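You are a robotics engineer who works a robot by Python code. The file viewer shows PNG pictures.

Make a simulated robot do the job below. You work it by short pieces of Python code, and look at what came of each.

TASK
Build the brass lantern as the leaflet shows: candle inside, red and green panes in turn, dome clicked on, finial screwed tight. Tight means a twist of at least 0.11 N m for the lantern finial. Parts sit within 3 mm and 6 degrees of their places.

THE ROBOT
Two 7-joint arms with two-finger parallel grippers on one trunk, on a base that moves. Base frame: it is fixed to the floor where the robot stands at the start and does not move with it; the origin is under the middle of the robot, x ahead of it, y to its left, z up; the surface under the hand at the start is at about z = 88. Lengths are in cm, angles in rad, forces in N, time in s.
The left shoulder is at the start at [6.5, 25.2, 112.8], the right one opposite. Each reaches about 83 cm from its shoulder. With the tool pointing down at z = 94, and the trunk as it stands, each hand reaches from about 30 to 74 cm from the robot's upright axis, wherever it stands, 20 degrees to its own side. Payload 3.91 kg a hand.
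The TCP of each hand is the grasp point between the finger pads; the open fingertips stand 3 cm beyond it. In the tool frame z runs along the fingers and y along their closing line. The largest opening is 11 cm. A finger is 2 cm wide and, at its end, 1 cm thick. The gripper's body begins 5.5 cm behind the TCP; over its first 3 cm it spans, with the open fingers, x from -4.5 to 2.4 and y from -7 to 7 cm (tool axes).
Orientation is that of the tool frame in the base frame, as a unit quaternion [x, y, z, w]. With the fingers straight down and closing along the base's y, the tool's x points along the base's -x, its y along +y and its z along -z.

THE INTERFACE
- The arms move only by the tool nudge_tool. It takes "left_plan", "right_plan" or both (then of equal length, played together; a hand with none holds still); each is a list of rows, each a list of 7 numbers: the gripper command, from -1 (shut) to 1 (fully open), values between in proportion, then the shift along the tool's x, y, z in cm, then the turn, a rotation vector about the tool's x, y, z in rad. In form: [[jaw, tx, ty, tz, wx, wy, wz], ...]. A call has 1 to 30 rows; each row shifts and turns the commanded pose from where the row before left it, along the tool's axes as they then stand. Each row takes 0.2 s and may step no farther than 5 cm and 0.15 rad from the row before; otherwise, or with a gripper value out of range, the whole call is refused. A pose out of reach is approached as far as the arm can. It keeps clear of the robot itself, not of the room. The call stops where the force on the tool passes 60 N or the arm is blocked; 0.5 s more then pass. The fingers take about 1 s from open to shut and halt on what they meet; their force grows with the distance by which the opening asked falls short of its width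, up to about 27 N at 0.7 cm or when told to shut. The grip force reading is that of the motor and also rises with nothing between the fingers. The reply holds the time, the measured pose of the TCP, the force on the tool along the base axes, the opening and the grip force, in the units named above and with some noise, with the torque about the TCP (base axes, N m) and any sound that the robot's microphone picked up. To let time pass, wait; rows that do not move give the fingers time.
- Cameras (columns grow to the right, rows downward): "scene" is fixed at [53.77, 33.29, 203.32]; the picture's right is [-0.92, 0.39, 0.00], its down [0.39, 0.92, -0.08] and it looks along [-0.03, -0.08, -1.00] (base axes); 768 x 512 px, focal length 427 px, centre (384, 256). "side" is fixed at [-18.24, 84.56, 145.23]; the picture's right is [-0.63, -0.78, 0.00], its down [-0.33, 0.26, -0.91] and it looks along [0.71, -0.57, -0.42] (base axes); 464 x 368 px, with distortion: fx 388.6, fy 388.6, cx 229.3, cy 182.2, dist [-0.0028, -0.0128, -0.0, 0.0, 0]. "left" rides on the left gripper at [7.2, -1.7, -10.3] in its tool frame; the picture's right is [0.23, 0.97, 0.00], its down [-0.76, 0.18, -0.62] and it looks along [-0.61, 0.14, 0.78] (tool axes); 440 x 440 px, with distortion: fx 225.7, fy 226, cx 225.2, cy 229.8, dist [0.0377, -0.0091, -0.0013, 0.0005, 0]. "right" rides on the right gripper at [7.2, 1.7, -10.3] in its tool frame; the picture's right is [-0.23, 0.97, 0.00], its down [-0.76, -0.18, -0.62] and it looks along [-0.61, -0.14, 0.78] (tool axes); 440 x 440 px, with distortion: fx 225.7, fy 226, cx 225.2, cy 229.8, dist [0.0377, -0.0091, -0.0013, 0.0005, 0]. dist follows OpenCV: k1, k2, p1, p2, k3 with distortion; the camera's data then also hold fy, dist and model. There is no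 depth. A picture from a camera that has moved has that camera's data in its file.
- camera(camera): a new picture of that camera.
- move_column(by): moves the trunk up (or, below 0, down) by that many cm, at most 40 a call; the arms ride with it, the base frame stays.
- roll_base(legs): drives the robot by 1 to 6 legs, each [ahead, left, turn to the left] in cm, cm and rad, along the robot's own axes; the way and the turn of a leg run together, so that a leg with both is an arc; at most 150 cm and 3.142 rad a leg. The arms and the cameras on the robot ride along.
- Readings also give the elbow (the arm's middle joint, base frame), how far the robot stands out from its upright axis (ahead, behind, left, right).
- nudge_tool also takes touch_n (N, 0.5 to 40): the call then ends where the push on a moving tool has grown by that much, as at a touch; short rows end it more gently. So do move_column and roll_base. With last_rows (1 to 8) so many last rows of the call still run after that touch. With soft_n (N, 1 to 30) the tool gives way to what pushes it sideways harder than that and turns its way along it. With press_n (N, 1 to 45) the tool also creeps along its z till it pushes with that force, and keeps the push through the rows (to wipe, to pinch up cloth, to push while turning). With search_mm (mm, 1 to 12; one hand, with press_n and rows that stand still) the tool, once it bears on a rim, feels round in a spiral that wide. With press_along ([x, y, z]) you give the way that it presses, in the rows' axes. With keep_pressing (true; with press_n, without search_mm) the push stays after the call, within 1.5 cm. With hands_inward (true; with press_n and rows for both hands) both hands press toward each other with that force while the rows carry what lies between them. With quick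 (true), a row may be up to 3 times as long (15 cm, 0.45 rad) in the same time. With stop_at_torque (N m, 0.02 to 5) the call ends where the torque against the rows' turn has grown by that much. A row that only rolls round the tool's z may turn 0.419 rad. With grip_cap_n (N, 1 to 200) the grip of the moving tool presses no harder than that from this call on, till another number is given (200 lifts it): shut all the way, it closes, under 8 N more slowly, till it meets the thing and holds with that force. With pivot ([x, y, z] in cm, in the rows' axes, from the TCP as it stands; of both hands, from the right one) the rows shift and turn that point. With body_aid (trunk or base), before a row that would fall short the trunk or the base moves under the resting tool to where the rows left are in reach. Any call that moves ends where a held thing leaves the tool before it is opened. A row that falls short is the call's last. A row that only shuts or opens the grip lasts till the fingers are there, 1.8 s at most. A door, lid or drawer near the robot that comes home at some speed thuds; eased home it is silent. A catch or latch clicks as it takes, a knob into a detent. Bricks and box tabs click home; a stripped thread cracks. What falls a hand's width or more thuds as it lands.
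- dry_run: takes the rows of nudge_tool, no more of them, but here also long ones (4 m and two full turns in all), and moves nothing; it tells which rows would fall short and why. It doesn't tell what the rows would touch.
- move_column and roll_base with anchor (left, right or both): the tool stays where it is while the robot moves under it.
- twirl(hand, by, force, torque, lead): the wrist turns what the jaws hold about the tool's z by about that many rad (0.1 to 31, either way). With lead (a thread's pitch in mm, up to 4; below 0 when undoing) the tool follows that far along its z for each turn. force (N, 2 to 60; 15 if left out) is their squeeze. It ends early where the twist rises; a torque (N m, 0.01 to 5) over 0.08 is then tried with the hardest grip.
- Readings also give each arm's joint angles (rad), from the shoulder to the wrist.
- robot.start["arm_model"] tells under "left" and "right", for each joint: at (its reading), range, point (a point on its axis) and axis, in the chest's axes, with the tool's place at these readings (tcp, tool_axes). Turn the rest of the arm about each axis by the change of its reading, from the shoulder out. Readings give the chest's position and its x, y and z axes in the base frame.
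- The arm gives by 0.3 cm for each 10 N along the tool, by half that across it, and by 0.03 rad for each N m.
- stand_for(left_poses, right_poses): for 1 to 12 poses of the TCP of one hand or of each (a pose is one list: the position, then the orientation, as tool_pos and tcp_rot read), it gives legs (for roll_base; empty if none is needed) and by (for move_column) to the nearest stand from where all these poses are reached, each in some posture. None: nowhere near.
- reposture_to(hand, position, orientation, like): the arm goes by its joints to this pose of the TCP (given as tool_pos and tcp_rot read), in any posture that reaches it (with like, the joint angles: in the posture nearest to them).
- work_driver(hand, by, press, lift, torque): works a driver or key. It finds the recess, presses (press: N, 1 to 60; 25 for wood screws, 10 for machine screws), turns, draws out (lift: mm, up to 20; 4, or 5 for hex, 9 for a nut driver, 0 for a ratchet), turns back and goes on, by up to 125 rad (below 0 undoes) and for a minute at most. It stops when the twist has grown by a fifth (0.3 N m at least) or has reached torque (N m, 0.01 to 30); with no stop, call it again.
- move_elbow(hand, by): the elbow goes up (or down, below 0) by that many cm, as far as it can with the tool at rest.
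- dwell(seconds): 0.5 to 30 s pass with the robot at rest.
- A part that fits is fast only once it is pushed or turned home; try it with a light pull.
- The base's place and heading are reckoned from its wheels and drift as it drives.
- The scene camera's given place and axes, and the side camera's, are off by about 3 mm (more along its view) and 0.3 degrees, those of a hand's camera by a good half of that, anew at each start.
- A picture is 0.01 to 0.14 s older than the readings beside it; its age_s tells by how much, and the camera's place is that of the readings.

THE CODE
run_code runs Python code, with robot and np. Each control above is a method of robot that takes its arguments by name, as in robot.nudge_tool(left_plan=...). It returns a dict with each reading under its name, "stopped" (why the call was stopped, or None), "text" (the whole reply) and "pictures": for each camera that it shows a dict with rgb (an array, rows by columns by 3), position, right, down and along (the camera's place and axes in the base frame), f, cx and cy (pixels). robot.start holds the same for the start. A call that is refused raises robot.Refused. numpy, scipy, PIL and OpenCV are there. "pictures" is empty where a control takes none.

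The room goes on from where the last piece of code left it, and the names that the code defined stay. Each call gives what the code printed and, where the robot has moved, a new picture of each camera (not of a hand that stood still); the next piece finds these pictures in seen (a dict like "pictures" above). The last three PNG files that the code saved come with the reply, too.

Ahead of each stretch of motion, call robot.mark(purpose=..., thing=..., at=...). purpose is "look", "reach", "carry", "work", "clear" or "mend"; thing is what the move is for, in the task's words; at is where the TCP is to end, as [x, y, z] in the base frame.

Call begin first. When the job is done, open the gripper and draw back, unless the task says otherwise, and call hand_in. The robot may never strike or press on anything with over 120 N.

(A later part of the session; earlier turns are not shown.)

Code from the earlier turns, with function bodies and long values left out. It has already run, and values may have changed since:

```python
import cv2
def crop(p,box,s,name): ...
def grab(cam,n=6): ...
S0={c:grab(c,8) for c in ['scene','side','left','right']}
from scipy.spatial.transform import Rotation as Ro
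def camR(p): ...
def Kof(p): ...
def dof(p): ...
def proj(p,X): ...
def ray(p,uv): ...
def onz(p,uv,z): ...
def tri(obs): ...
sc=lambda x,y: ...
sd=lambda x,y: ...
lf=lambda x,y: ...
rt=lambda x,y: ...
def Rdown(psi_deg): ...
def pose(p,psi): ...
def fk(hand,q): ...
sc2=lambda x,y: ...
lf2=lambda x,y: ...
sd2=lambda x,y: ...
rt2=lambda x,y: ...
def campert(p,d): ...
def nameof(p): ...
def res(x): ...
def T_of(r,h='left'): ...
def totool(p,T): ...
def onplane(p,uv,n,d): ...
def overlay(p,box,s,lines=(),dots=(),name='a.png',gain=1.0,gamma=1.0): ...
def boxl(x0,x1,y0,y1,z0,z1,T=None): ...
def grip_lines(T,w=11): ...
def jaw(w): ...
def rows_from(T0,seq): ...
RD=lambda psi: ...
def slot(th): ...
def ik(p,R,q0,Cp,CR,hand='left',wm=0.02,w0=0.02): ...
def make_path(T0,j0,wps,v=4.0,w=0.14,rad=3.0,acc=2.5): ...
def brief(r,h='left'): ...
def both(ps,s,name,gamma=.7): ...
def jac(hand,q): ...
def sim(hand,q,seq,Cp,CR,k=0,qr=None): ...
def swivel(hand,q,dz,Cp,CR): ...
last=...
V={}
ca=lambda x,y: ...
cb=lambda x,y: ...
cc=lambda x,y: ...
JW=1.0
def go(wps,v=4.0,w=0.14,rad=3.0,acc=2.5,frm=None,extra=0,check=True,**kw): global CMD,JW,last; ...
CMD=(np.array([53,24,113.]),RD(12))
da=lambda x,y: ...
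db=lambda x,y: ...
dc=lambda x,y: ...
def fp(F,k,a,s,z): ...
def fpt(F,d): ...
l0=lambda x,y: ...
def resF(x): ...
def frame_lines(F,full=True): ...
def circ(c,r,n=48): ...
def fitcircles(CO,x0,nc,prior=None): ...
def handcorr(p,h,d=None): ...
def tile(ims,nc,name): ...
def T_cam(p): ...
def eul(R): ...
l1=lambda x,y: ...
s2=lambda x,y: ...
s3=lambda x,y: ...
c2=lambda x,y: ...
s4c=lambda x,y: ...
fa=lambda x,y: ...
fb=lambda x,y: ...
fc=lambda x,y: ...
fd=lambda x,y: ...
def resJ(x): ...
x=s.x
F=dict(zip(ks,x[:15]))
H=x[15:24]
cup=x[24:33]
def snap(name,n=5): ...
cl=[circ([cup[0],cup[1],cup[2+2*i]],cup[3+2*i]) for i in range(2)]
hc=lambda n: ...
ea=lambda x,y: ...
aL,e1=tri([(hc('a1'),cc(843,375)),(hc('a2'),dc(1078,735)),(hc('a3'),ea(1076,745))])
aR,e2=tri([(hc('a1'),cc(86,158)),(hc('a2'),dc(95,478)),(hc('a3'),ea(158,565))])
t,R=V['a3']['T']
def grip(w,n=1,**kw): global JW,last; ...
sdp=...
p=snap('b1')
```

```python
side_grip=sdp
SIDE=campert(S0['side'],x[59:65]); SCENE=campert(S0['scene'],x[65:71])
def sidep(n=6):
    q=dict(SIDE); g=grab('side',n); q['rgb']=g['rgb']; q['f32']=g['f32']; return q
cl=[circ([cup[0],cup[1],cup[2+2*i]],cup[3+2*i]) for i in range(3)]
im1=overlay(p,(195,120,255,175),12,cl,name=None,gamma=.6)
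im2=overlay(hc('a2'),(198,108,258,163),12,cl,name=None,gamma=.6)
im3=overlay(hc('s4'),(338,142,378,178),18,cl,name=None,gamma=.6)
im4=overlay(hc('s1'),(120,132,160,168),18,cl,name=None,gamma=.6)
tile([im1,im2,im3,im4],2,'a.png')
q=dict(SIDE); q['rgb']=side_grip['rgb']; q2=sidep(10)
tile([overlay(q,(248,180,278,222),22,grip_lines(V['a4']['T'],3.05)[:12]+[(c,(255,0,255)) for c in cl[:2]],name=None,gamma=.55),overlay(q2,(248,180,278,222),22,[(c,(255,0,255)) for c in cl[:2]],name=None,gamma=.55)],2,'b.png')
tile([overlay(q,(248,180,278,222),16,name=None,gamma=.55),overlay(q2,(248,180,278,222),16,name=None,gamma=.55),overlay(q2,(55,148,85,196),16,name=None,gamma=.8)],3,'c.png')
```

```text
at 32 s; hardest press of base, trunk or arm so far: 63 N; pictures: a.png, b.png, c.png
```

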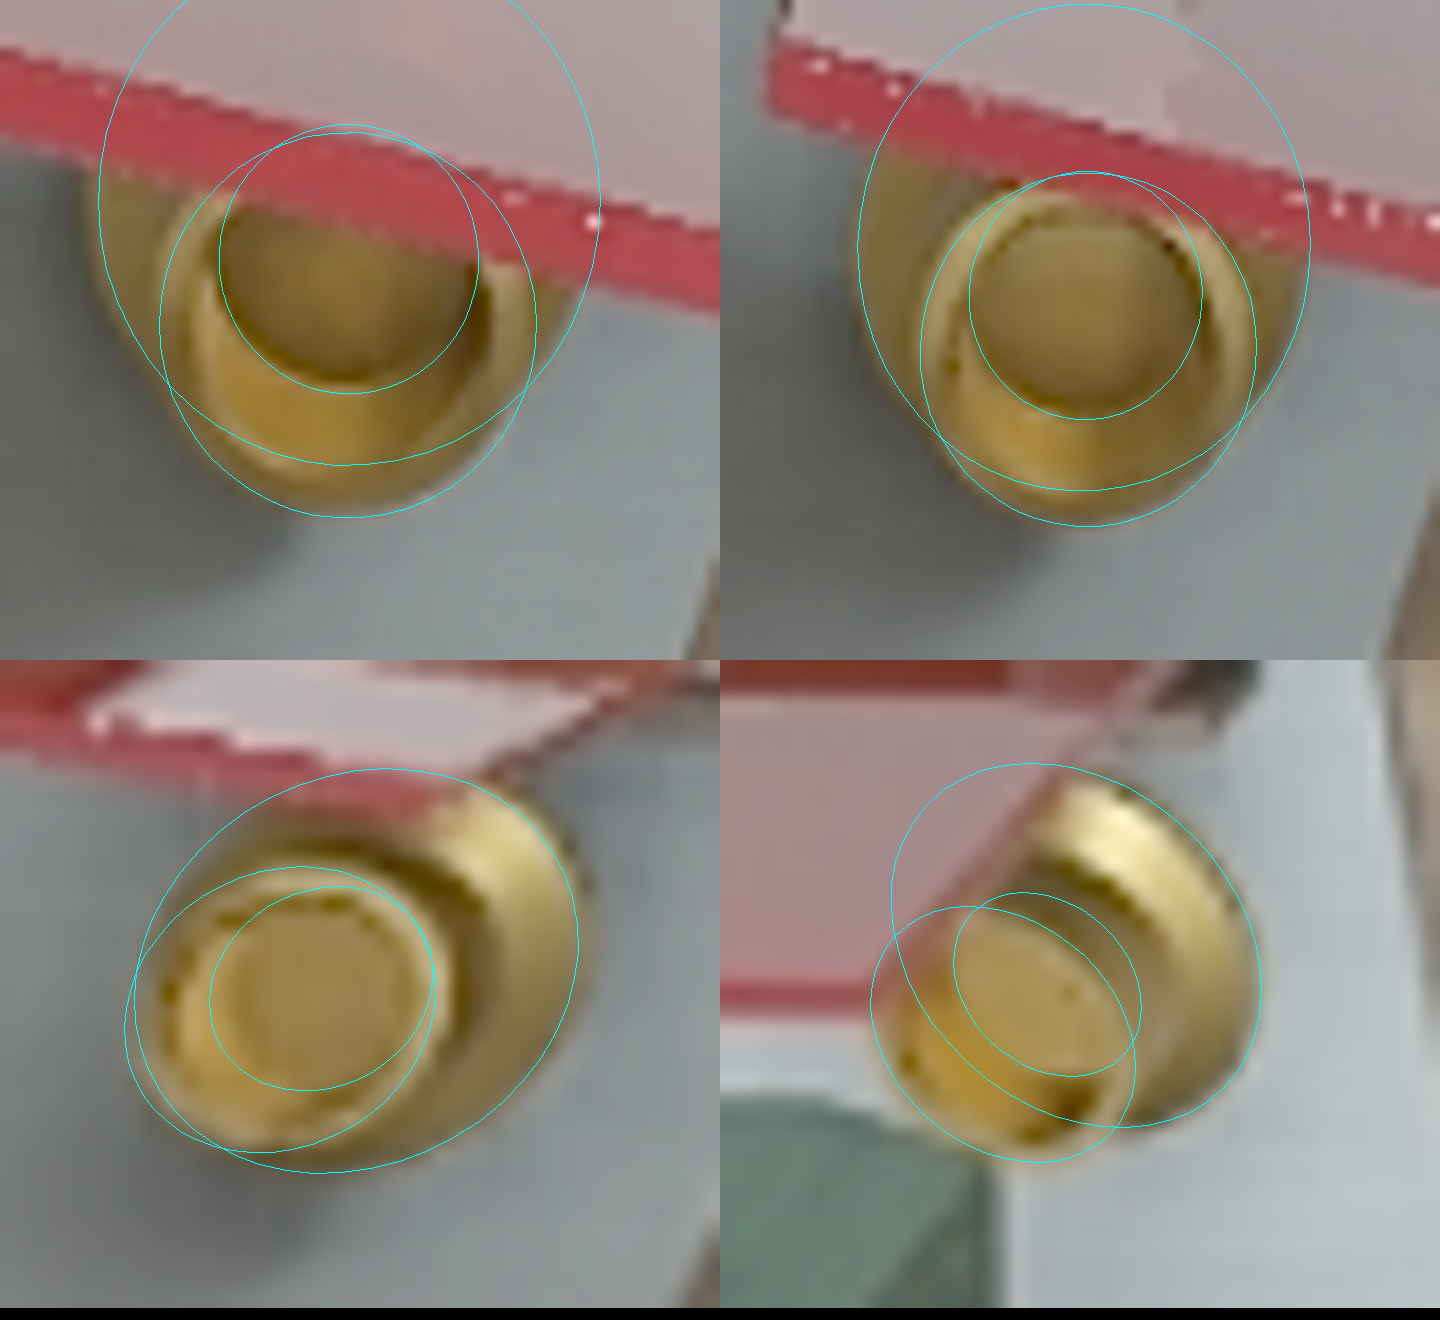

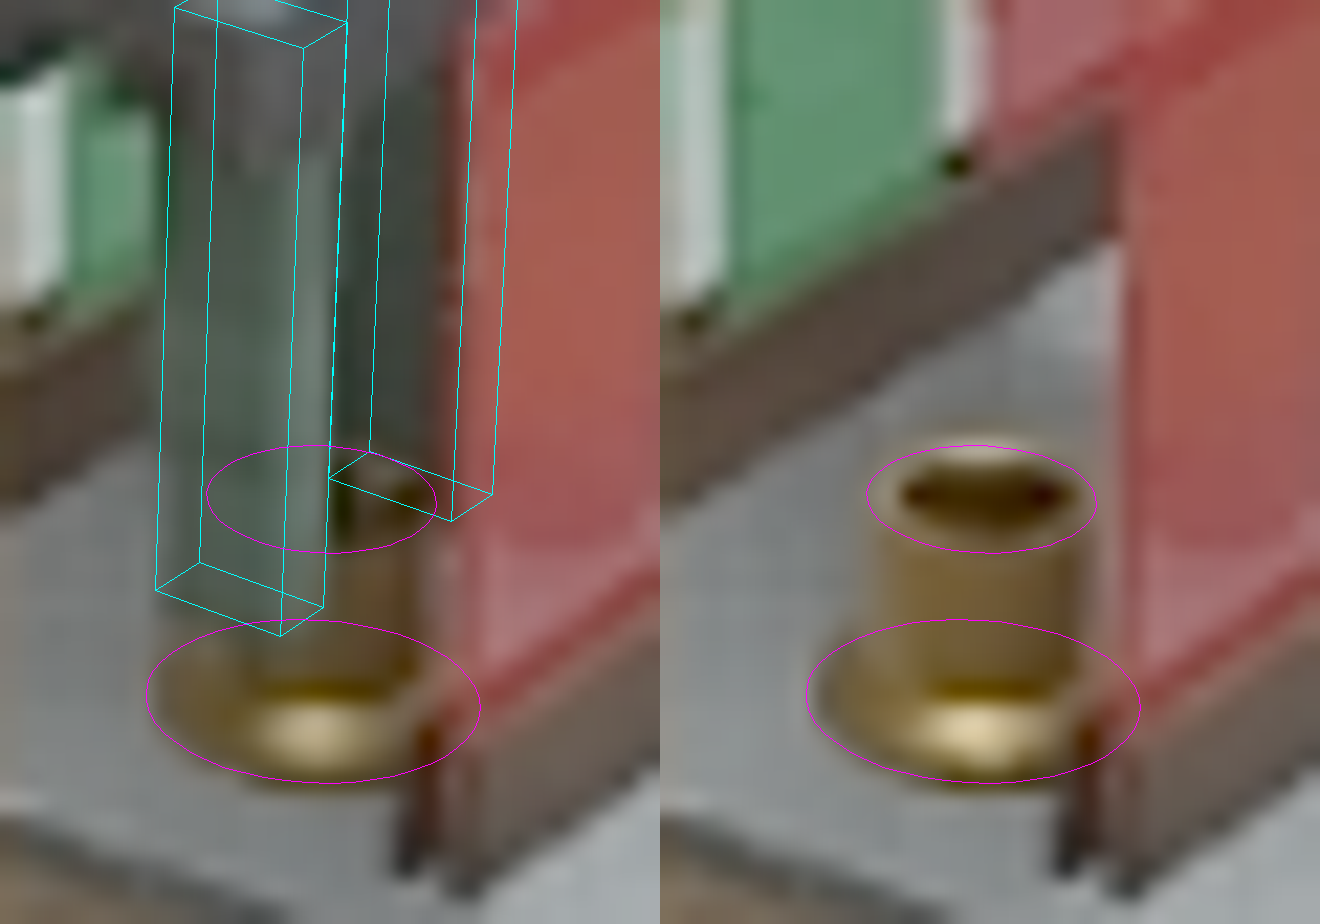

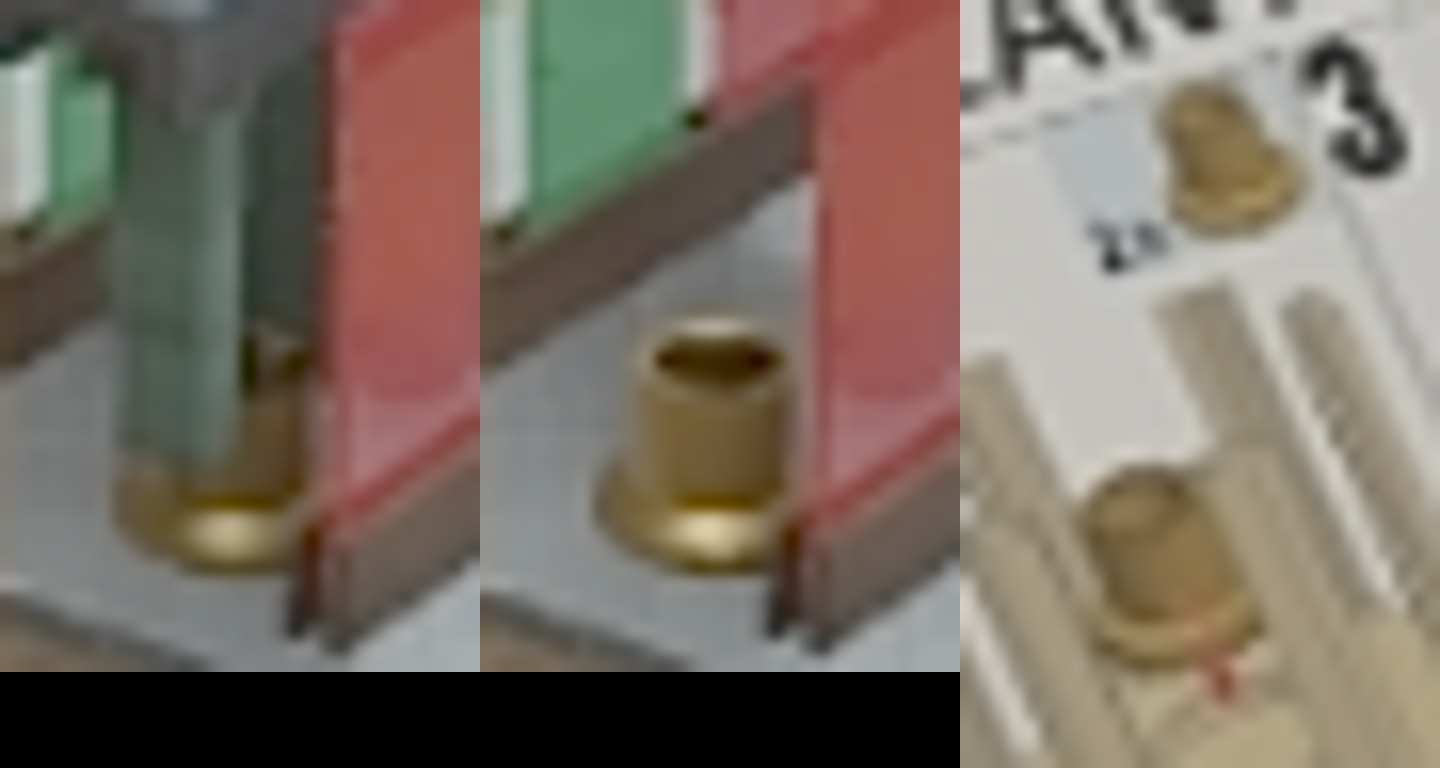

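```python
print(last['text']); print(last['pictures'].keys())
ims=[]
for k,box,s_ in(('left',(150,80,320,270),5),('side',(235,150,300,225),13)):
    if k in last['pictures']: ims.append(overlay(last['pictures'][k],box,s_,name=None,gamma=.6)); print(last['pictures'][k]['age_s'])
ims.append(overlay(V['a4'],(150,80,320,270),5,name=None,gamma=.6))
tile(ims,2,'a.png')
```

```text
t: 31.1
left_tool_pos: [54.01, 14.03, 104.11]
left_tcp_rot: [-0.109, 0.994, -0.001, -0.001]
left_contact_force: [-0.1, 0.9, -0.6]
left_wrist_torque: [0.01, -0.01, 0.02]
left_opening: 1.66
left_grip_force: 0.0
left_joint angles: [1.887, 0.66, -1.646, 1.906, 1.606, -1.52, 1.461]
left_elbow: [41.18, 42.34, 124.44]
right_tool_pos: [27.3, -25.63, 61.31]
right_tcp_rot: [0.0, 1.0, 0.001, -0.003]
right_contact_force: [1.3, -0.3, 0.5]
right_wrist_torque: [-0.01, 0.02, 0.01]
right_opening: 11.0
right_grip_force: 0.1
right_joint angles: [0.983, 0.744, -2.135, 1.777, -2.733, 0.855, -1.419]
right_elbow: [29.77, -46.98, 102.59]
left joints allow a turn about the tool's z of: [4.363, -1.571]
trunk travel left (down, up): [-48.3, 3.1]
robot x, y, heading: [10.7, -1.41, 0.0]
stands out: [48.4, 28.0, 49.6, 53.8]
chest position: [11.34, -1.19, 123.43]
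chest axes: [[0.9679, 0.0016, -0.2512], [-0.0016, 1.0, 0.0002], [0.2512, 0.0002, 0.9679]]
hardest press of base, trunk or arm so far: 63 N
stops so far: 2
stopped in row 5 (left hand): the held thing left the tool; the commanded pose is now the measured one
dict_keys([])
at 32 s; hardest press of base, trunk or arm so far: 63 N; pictures: a.png
```

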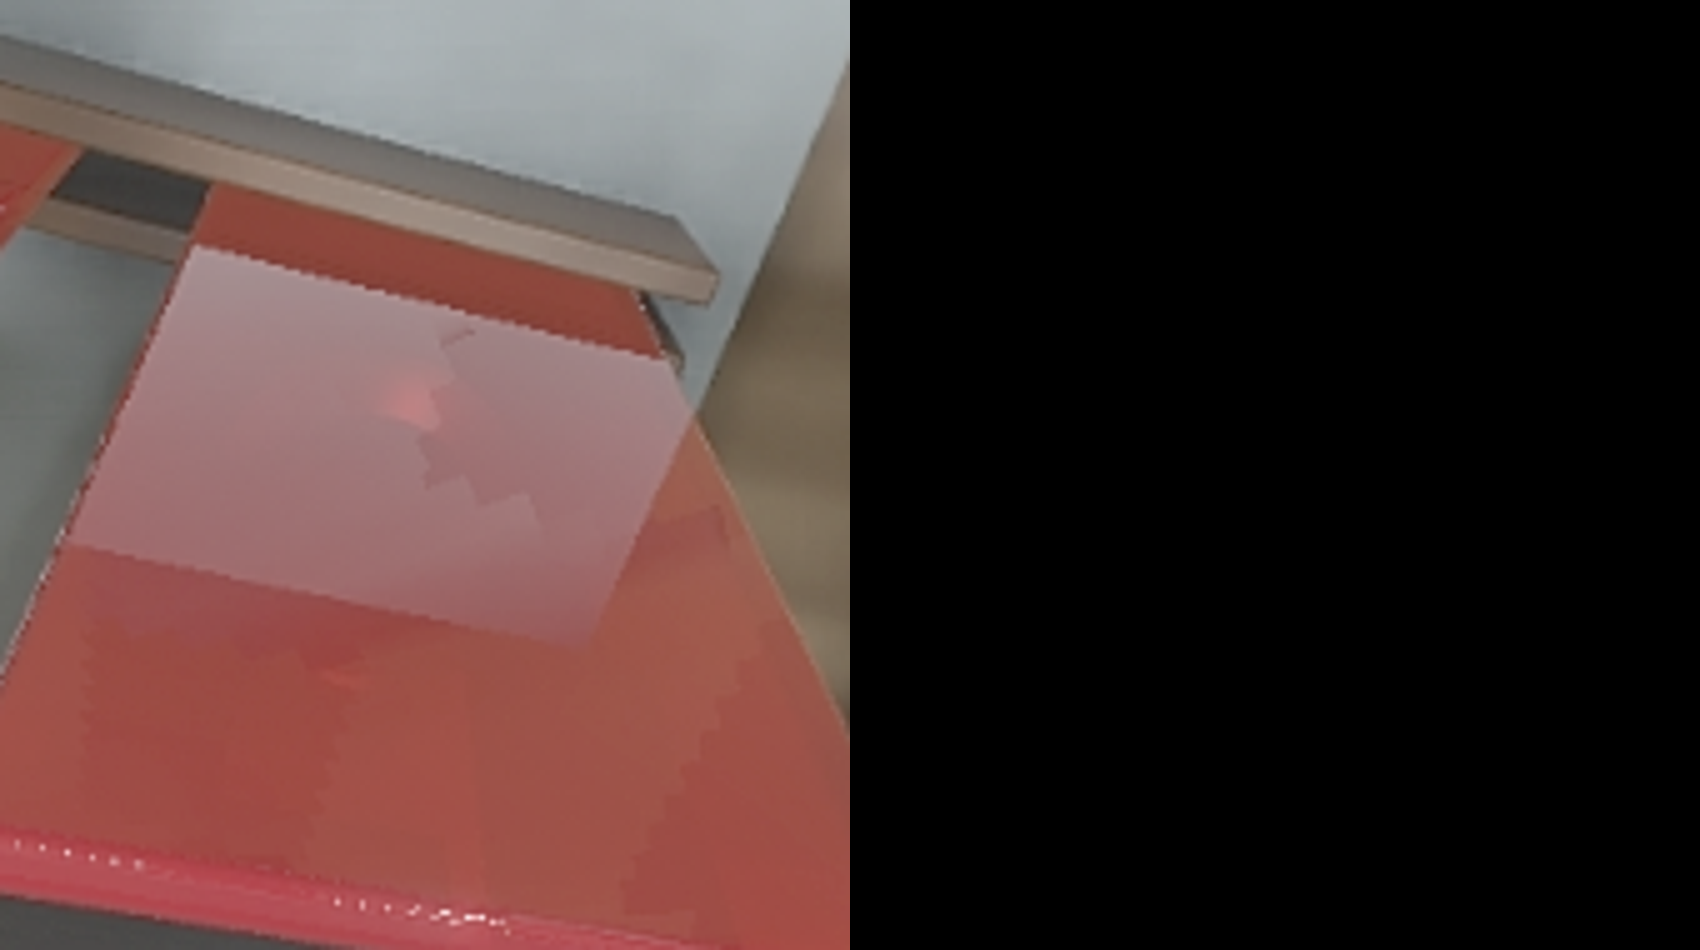

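```python
robot.mark(purpose="mend",thing="candle cup",at=[53.92,13.88,93.7])
JW=-1
go([([53.92,13.88,98],RD(12.4),jaw(4.6)),([53.92,13.88,93.7],RD(12.4),jaw(4.6))],v=2.0,acc=2.5,grip_cap_n=200)
if not last['stopped']:
    grip(0)
    robot.mark(purpose="carry",thing="candle cup",at=[50.93,30.29,96.4])
    go([([53.92,13.88,96.2],RD(12.4),-1)],v=1.0,acc=2)
    q2=sidep(6); p=snap('b2')
    tile([overlay(q2,(240,170,285,222),16,name=None,gamma=.55),overlay(p,(150,80,320,270),4,name=None,gamma=.6)],2,'a.png')
```

```text
7 rows; cmd [53.92 13.88 93.7 ] t 33.4 pos [53.86 13.86 93.53] yaw,tilt [12.63   0.101 -0.126] F [0.1, -0.4, 0.8] M [0.02, 0.0, 0.01] open 4.65 gf 0.1 stopped None
    left_joint angles: [1.71, 0.632, -1.747, 1.855, 1.414, -1.365, 1.466] | left joints allow a turn about the tool's z of: [4.363, -1.571] | hardest press of base, trunk or arm so far: 63 N | stops so far: 2
t 33.9 pos [53.87 13.85 93.53] yaw,tilt [12.63  -0.013 -0.114] F [-0.3, -0.3, 0.1] M [-0.03, 0.01, 0.01] open 2.83 gf 27.7 stopped None
    left_mean force: [0.15, 0.11, 0.43] | left_joint angles: [1.71, 0.632, -1.747, 1.855, 1.414, -1.363, 1.466] | left joints allow a turn about the tool's z of: [4.363, -1.571] | hardest press of base, trunk or arm so far: 63 N | stops so far: 2
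4 rows; cmd [53.92 13.88 96.2 ] t 35.1 pos [53.98 13.92 96.12] yaw,tilt [12.63   0.114 -0.013] F [-0.2, 0.5, -0.9] M [-0.02, 0.02, -0.01] open 2.83 gf 27.5 stopped None
    left_joint angles: [1.747, 0.641, -1.714, 1.873, 1.457, -1.408, 1.463] | left joints allow a turn about the tool's z of: [4.363, -1.571] | hardest press of base, trunk or arm so far: 63 N | stops so far: 2
b2 settled [53.945 13.78  96.197] [12.592  0.006 -0.159] off cmd [ 0.025 -0.1   -0.003]
at 35 s; hardest press of base, trunk or arm so far: 63 N; pictures: scene, left, side, a.png
```

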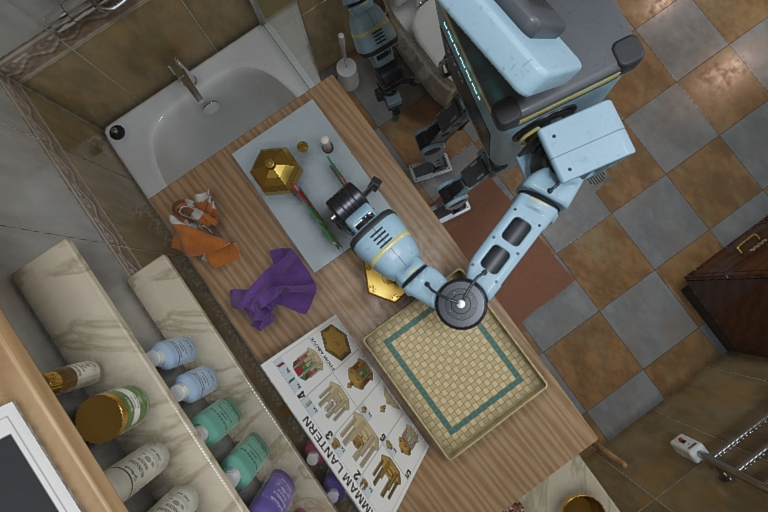

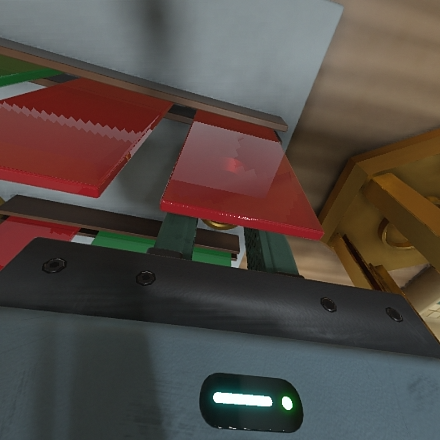

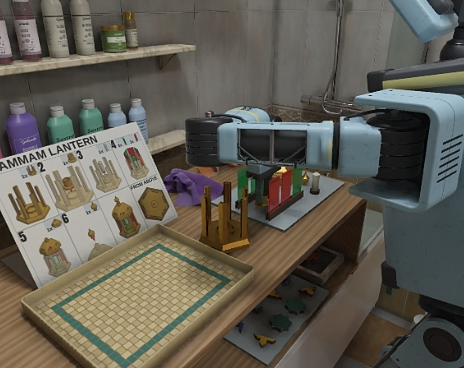

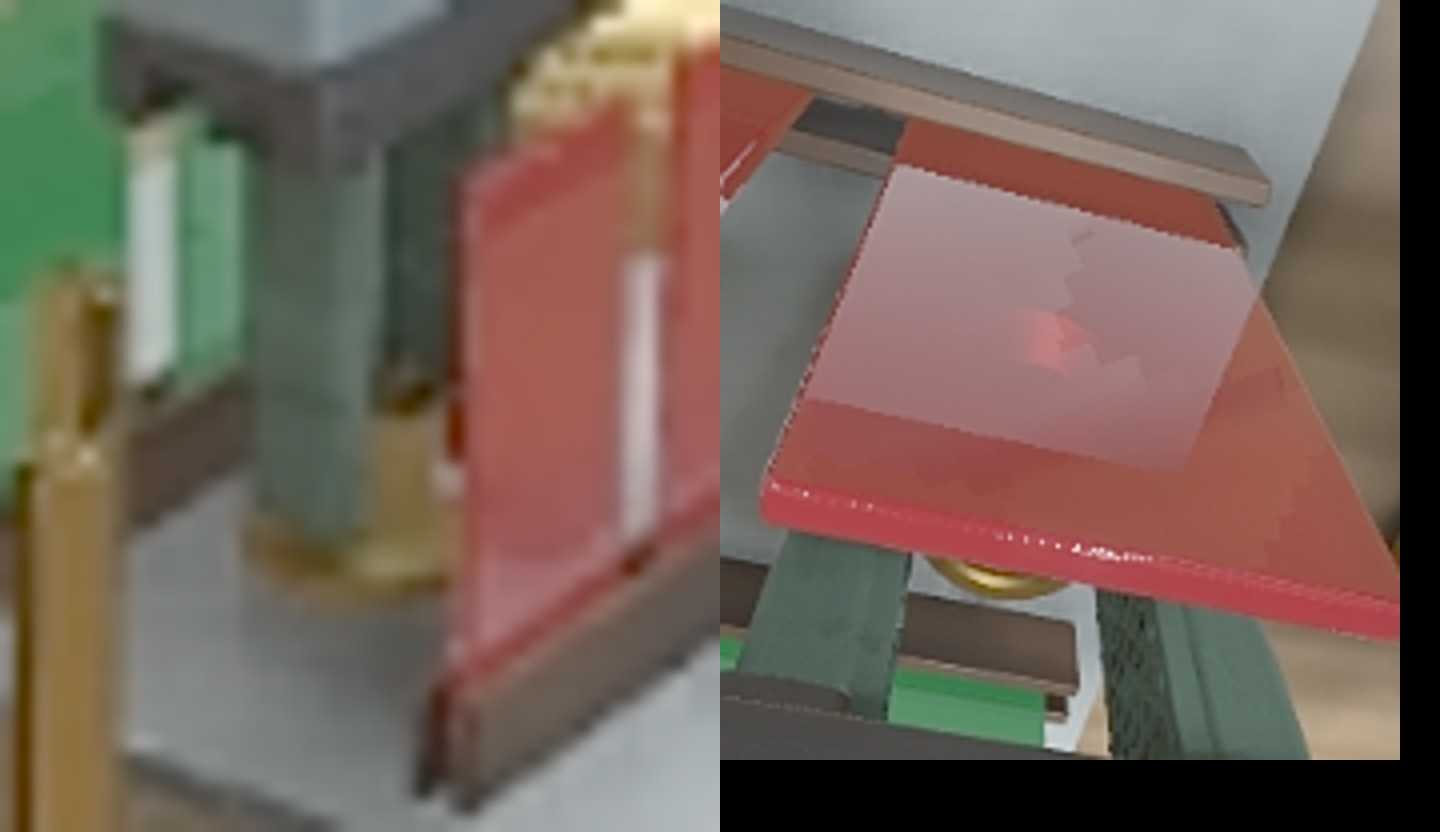

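```python
T=V['b2']['T']
def cup_lines(T,ztop,dx=0,dy=0,tilt=0):
    Rt=Ro.from_euler('y',tilt,degrees=True).as_matrix()
    L=[circ([0,0,0],1.527),circ([0,0,3.07],2.25),circ([0,0,3.55],2.25)]
    return [((l-[0,0,.75])@Rt.T+[dx,dy,ztop+.75])@T[1].T+T[0] for l in L]
q2=sidep(12)
im=overlay(p,(170,110,280,250),6,cup_lines(T,1.5),name=None,gamma=.6)
g=grab('left',10)['f32']; red=g[...,0]-g[...,1]; red=red-cv2.GaussianBlur(red,(0,0),12); q=dict(p); q['rgb']=np.repeat(np.clip(128+red*10,0,255).astype(np.uint8)[...,None],3,2)
tile([overlay(q2,(245,180,280,215),19,cup_lines(T,1.5),name=None,gamma=.55),overlay(q2,(245,180,280,215),19,name=None,gamma=.55),im,overlay(q,(170,110,280,250),6,cup_lines(T,1.5),name=None)],2,'a.png')
```

```text
at 35 s; hardest press of base, trunk or arm so far: 63 N; pictures: a.png
```

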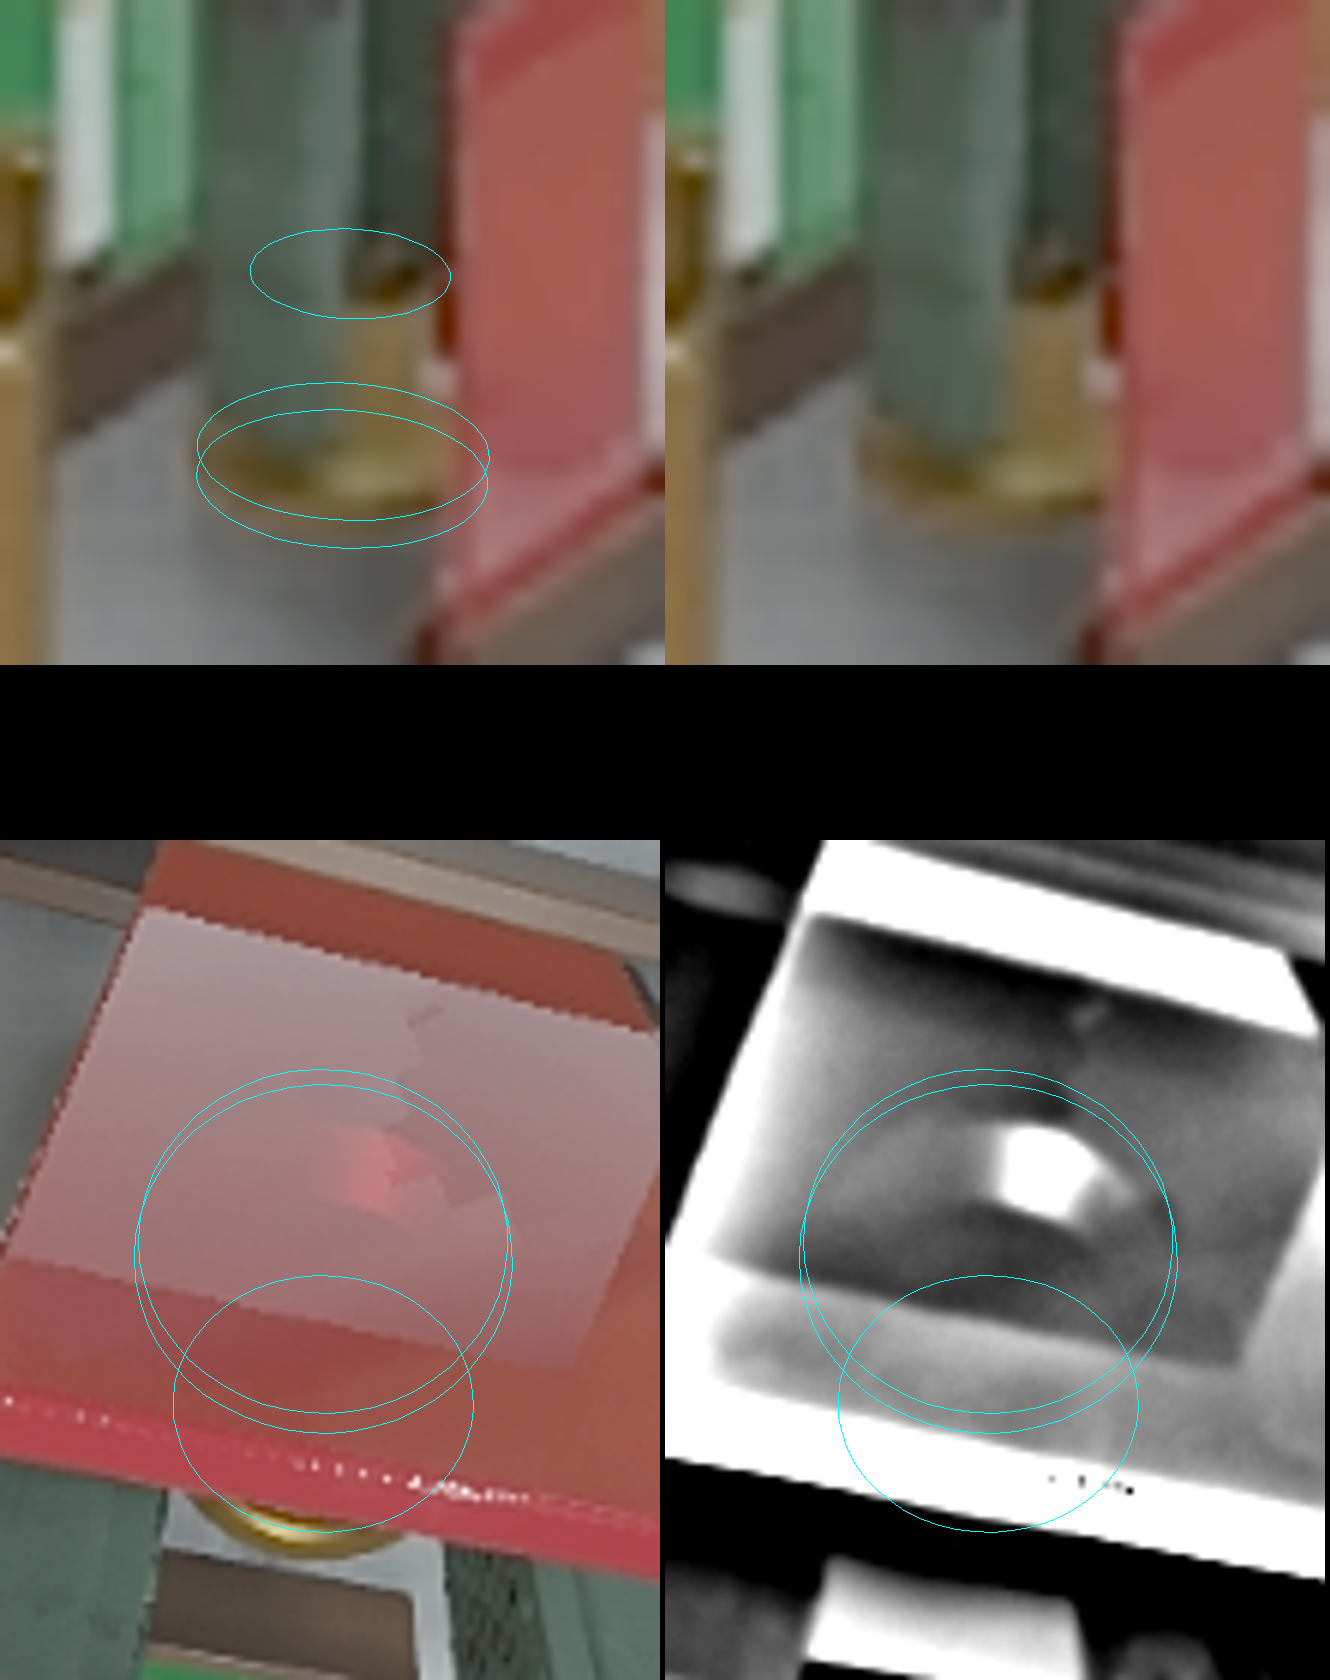

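```python
go([([53.92,13.88,109.3],RD(12.4),-1,4),([50.93,30.29,109.3],RD(-27),-1,2.0),([50.93,30.29,105.0],RD(-27),-1)],v=2.6,acc=3,extra=1)
p=snap('b3'); overlay(p,(90,40,370,280),5,frame_lines(F)+cup_lines(V['b3']['T'],1.5),name='a.png',gamma=.7)
```

```text
16 rows; cmd [ 50.93  30.29 105.  ] t 38.6 pos [ 51.    30.28 104.99] yaw,tilt [-26.934   0.031   0.361] F [-0.3, 0.3, -1.3] M [0.0, -0.01, 0.03] open 2.83 gf 27.4 stopped None
    left_joint angles: [1.876, 1.129, -1.599, 2.054, 1.597, -1.581, 0.452] | left joints allow a turn about the tool's z of: [3.316, -2.443] | hardest press of base, trunk or arm so far: 63 N | stops so far: 2
b3 settled [ 50.875  30.201 105.115] [-26.911   0.127   0.166] off cmd [-0.055 -0.089  0.115]
at 39 s; hardest press of base, trunk or arm so far: 63 N; pictures: scene, left, side, a.png
```

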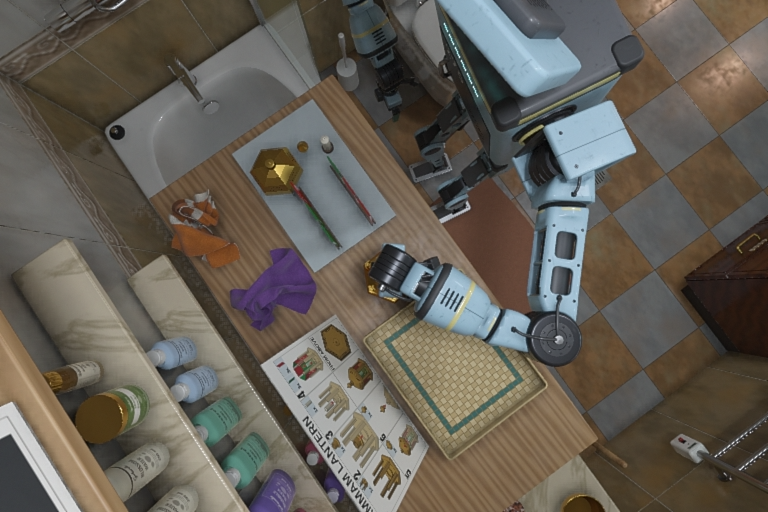

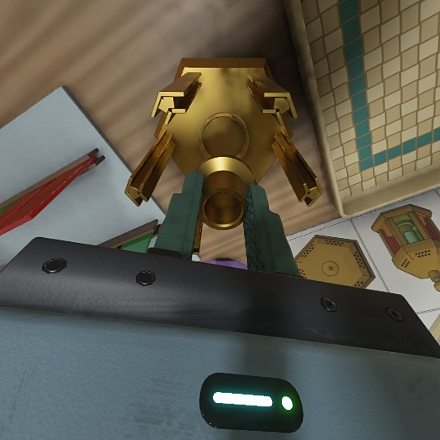

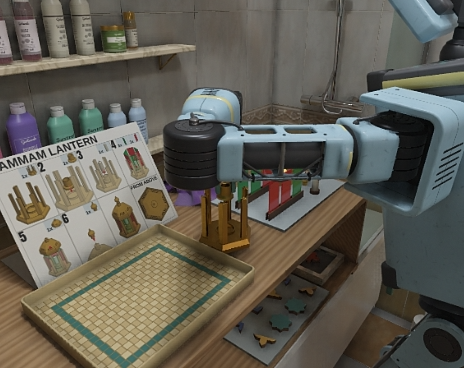

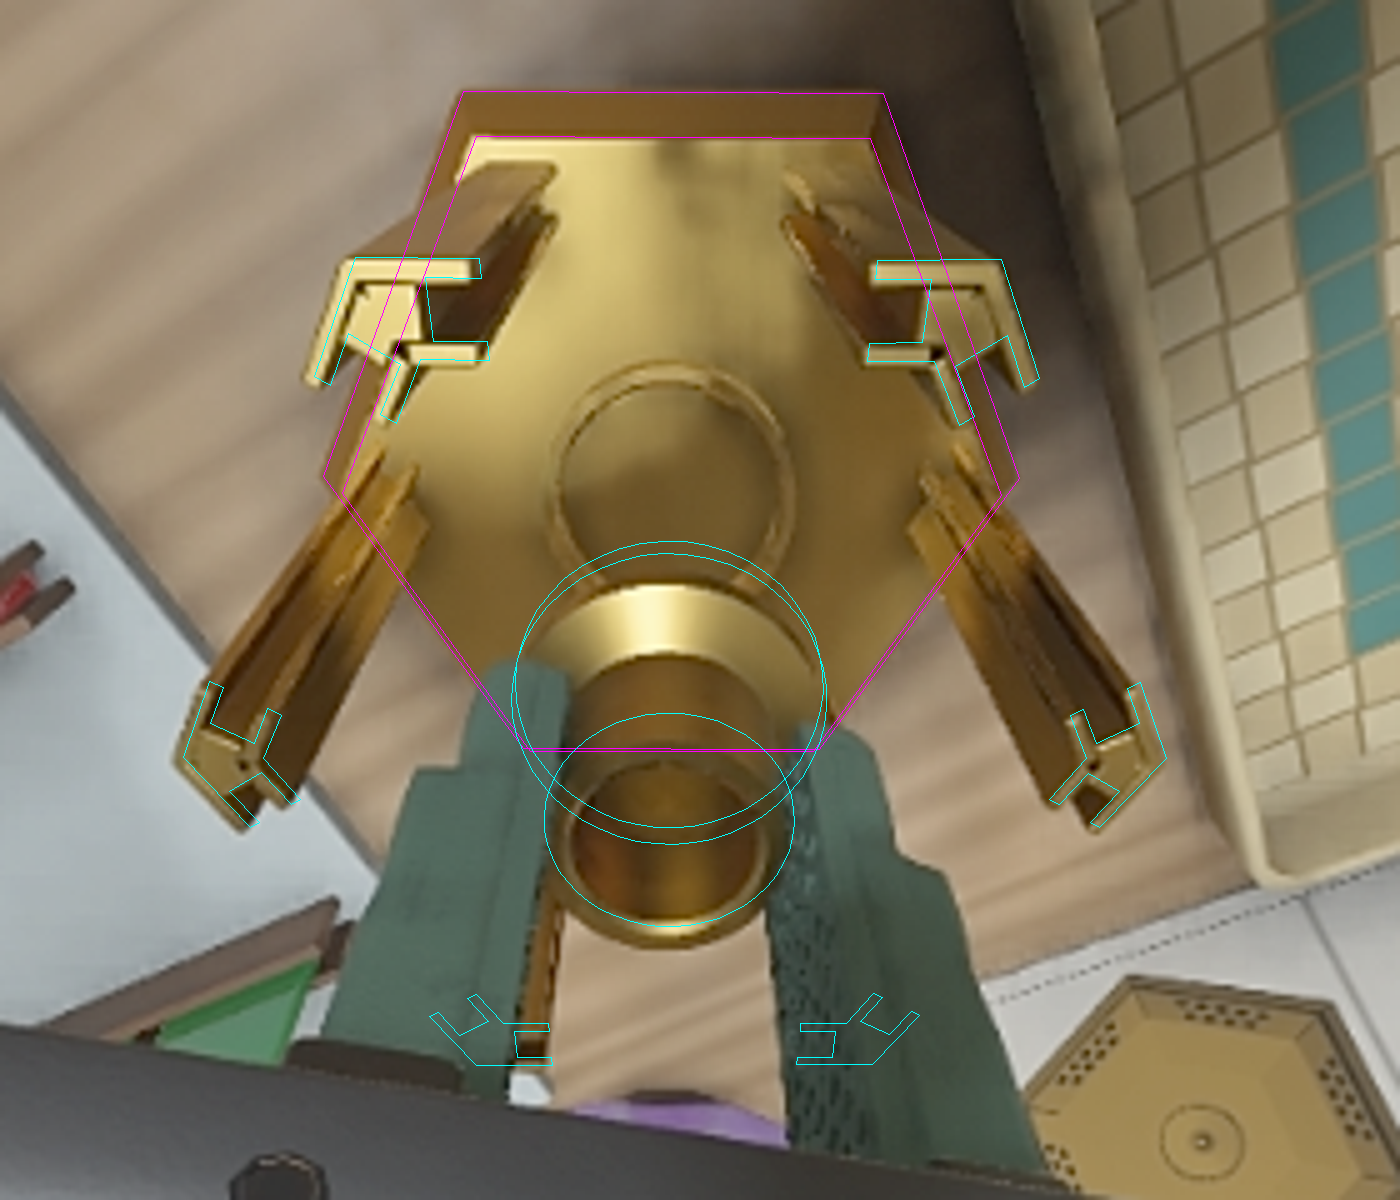

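```python
overlay(p,(180,105,270,240),10,name='a.png',gamma=.75)
overlay(p,(145,50,305,135),9,name='b.png',gamma=.75)
q2=sidep(10)
tile([overlay(p,(115,165,165,215),13,name=None,gamma=.7),overlay(p,(285,165,335,215),13,name=None,gamma=.7),overlay(q2,(195,170,260,235),10,cup_lines(V['b3']['T'],1.5),name=None,gamma=.6)],2,'c.png')
```

```text
at 39 s; hardest press of base, trunk or arm so far: 63 N; pictures: a.png, b.png, c.png
```

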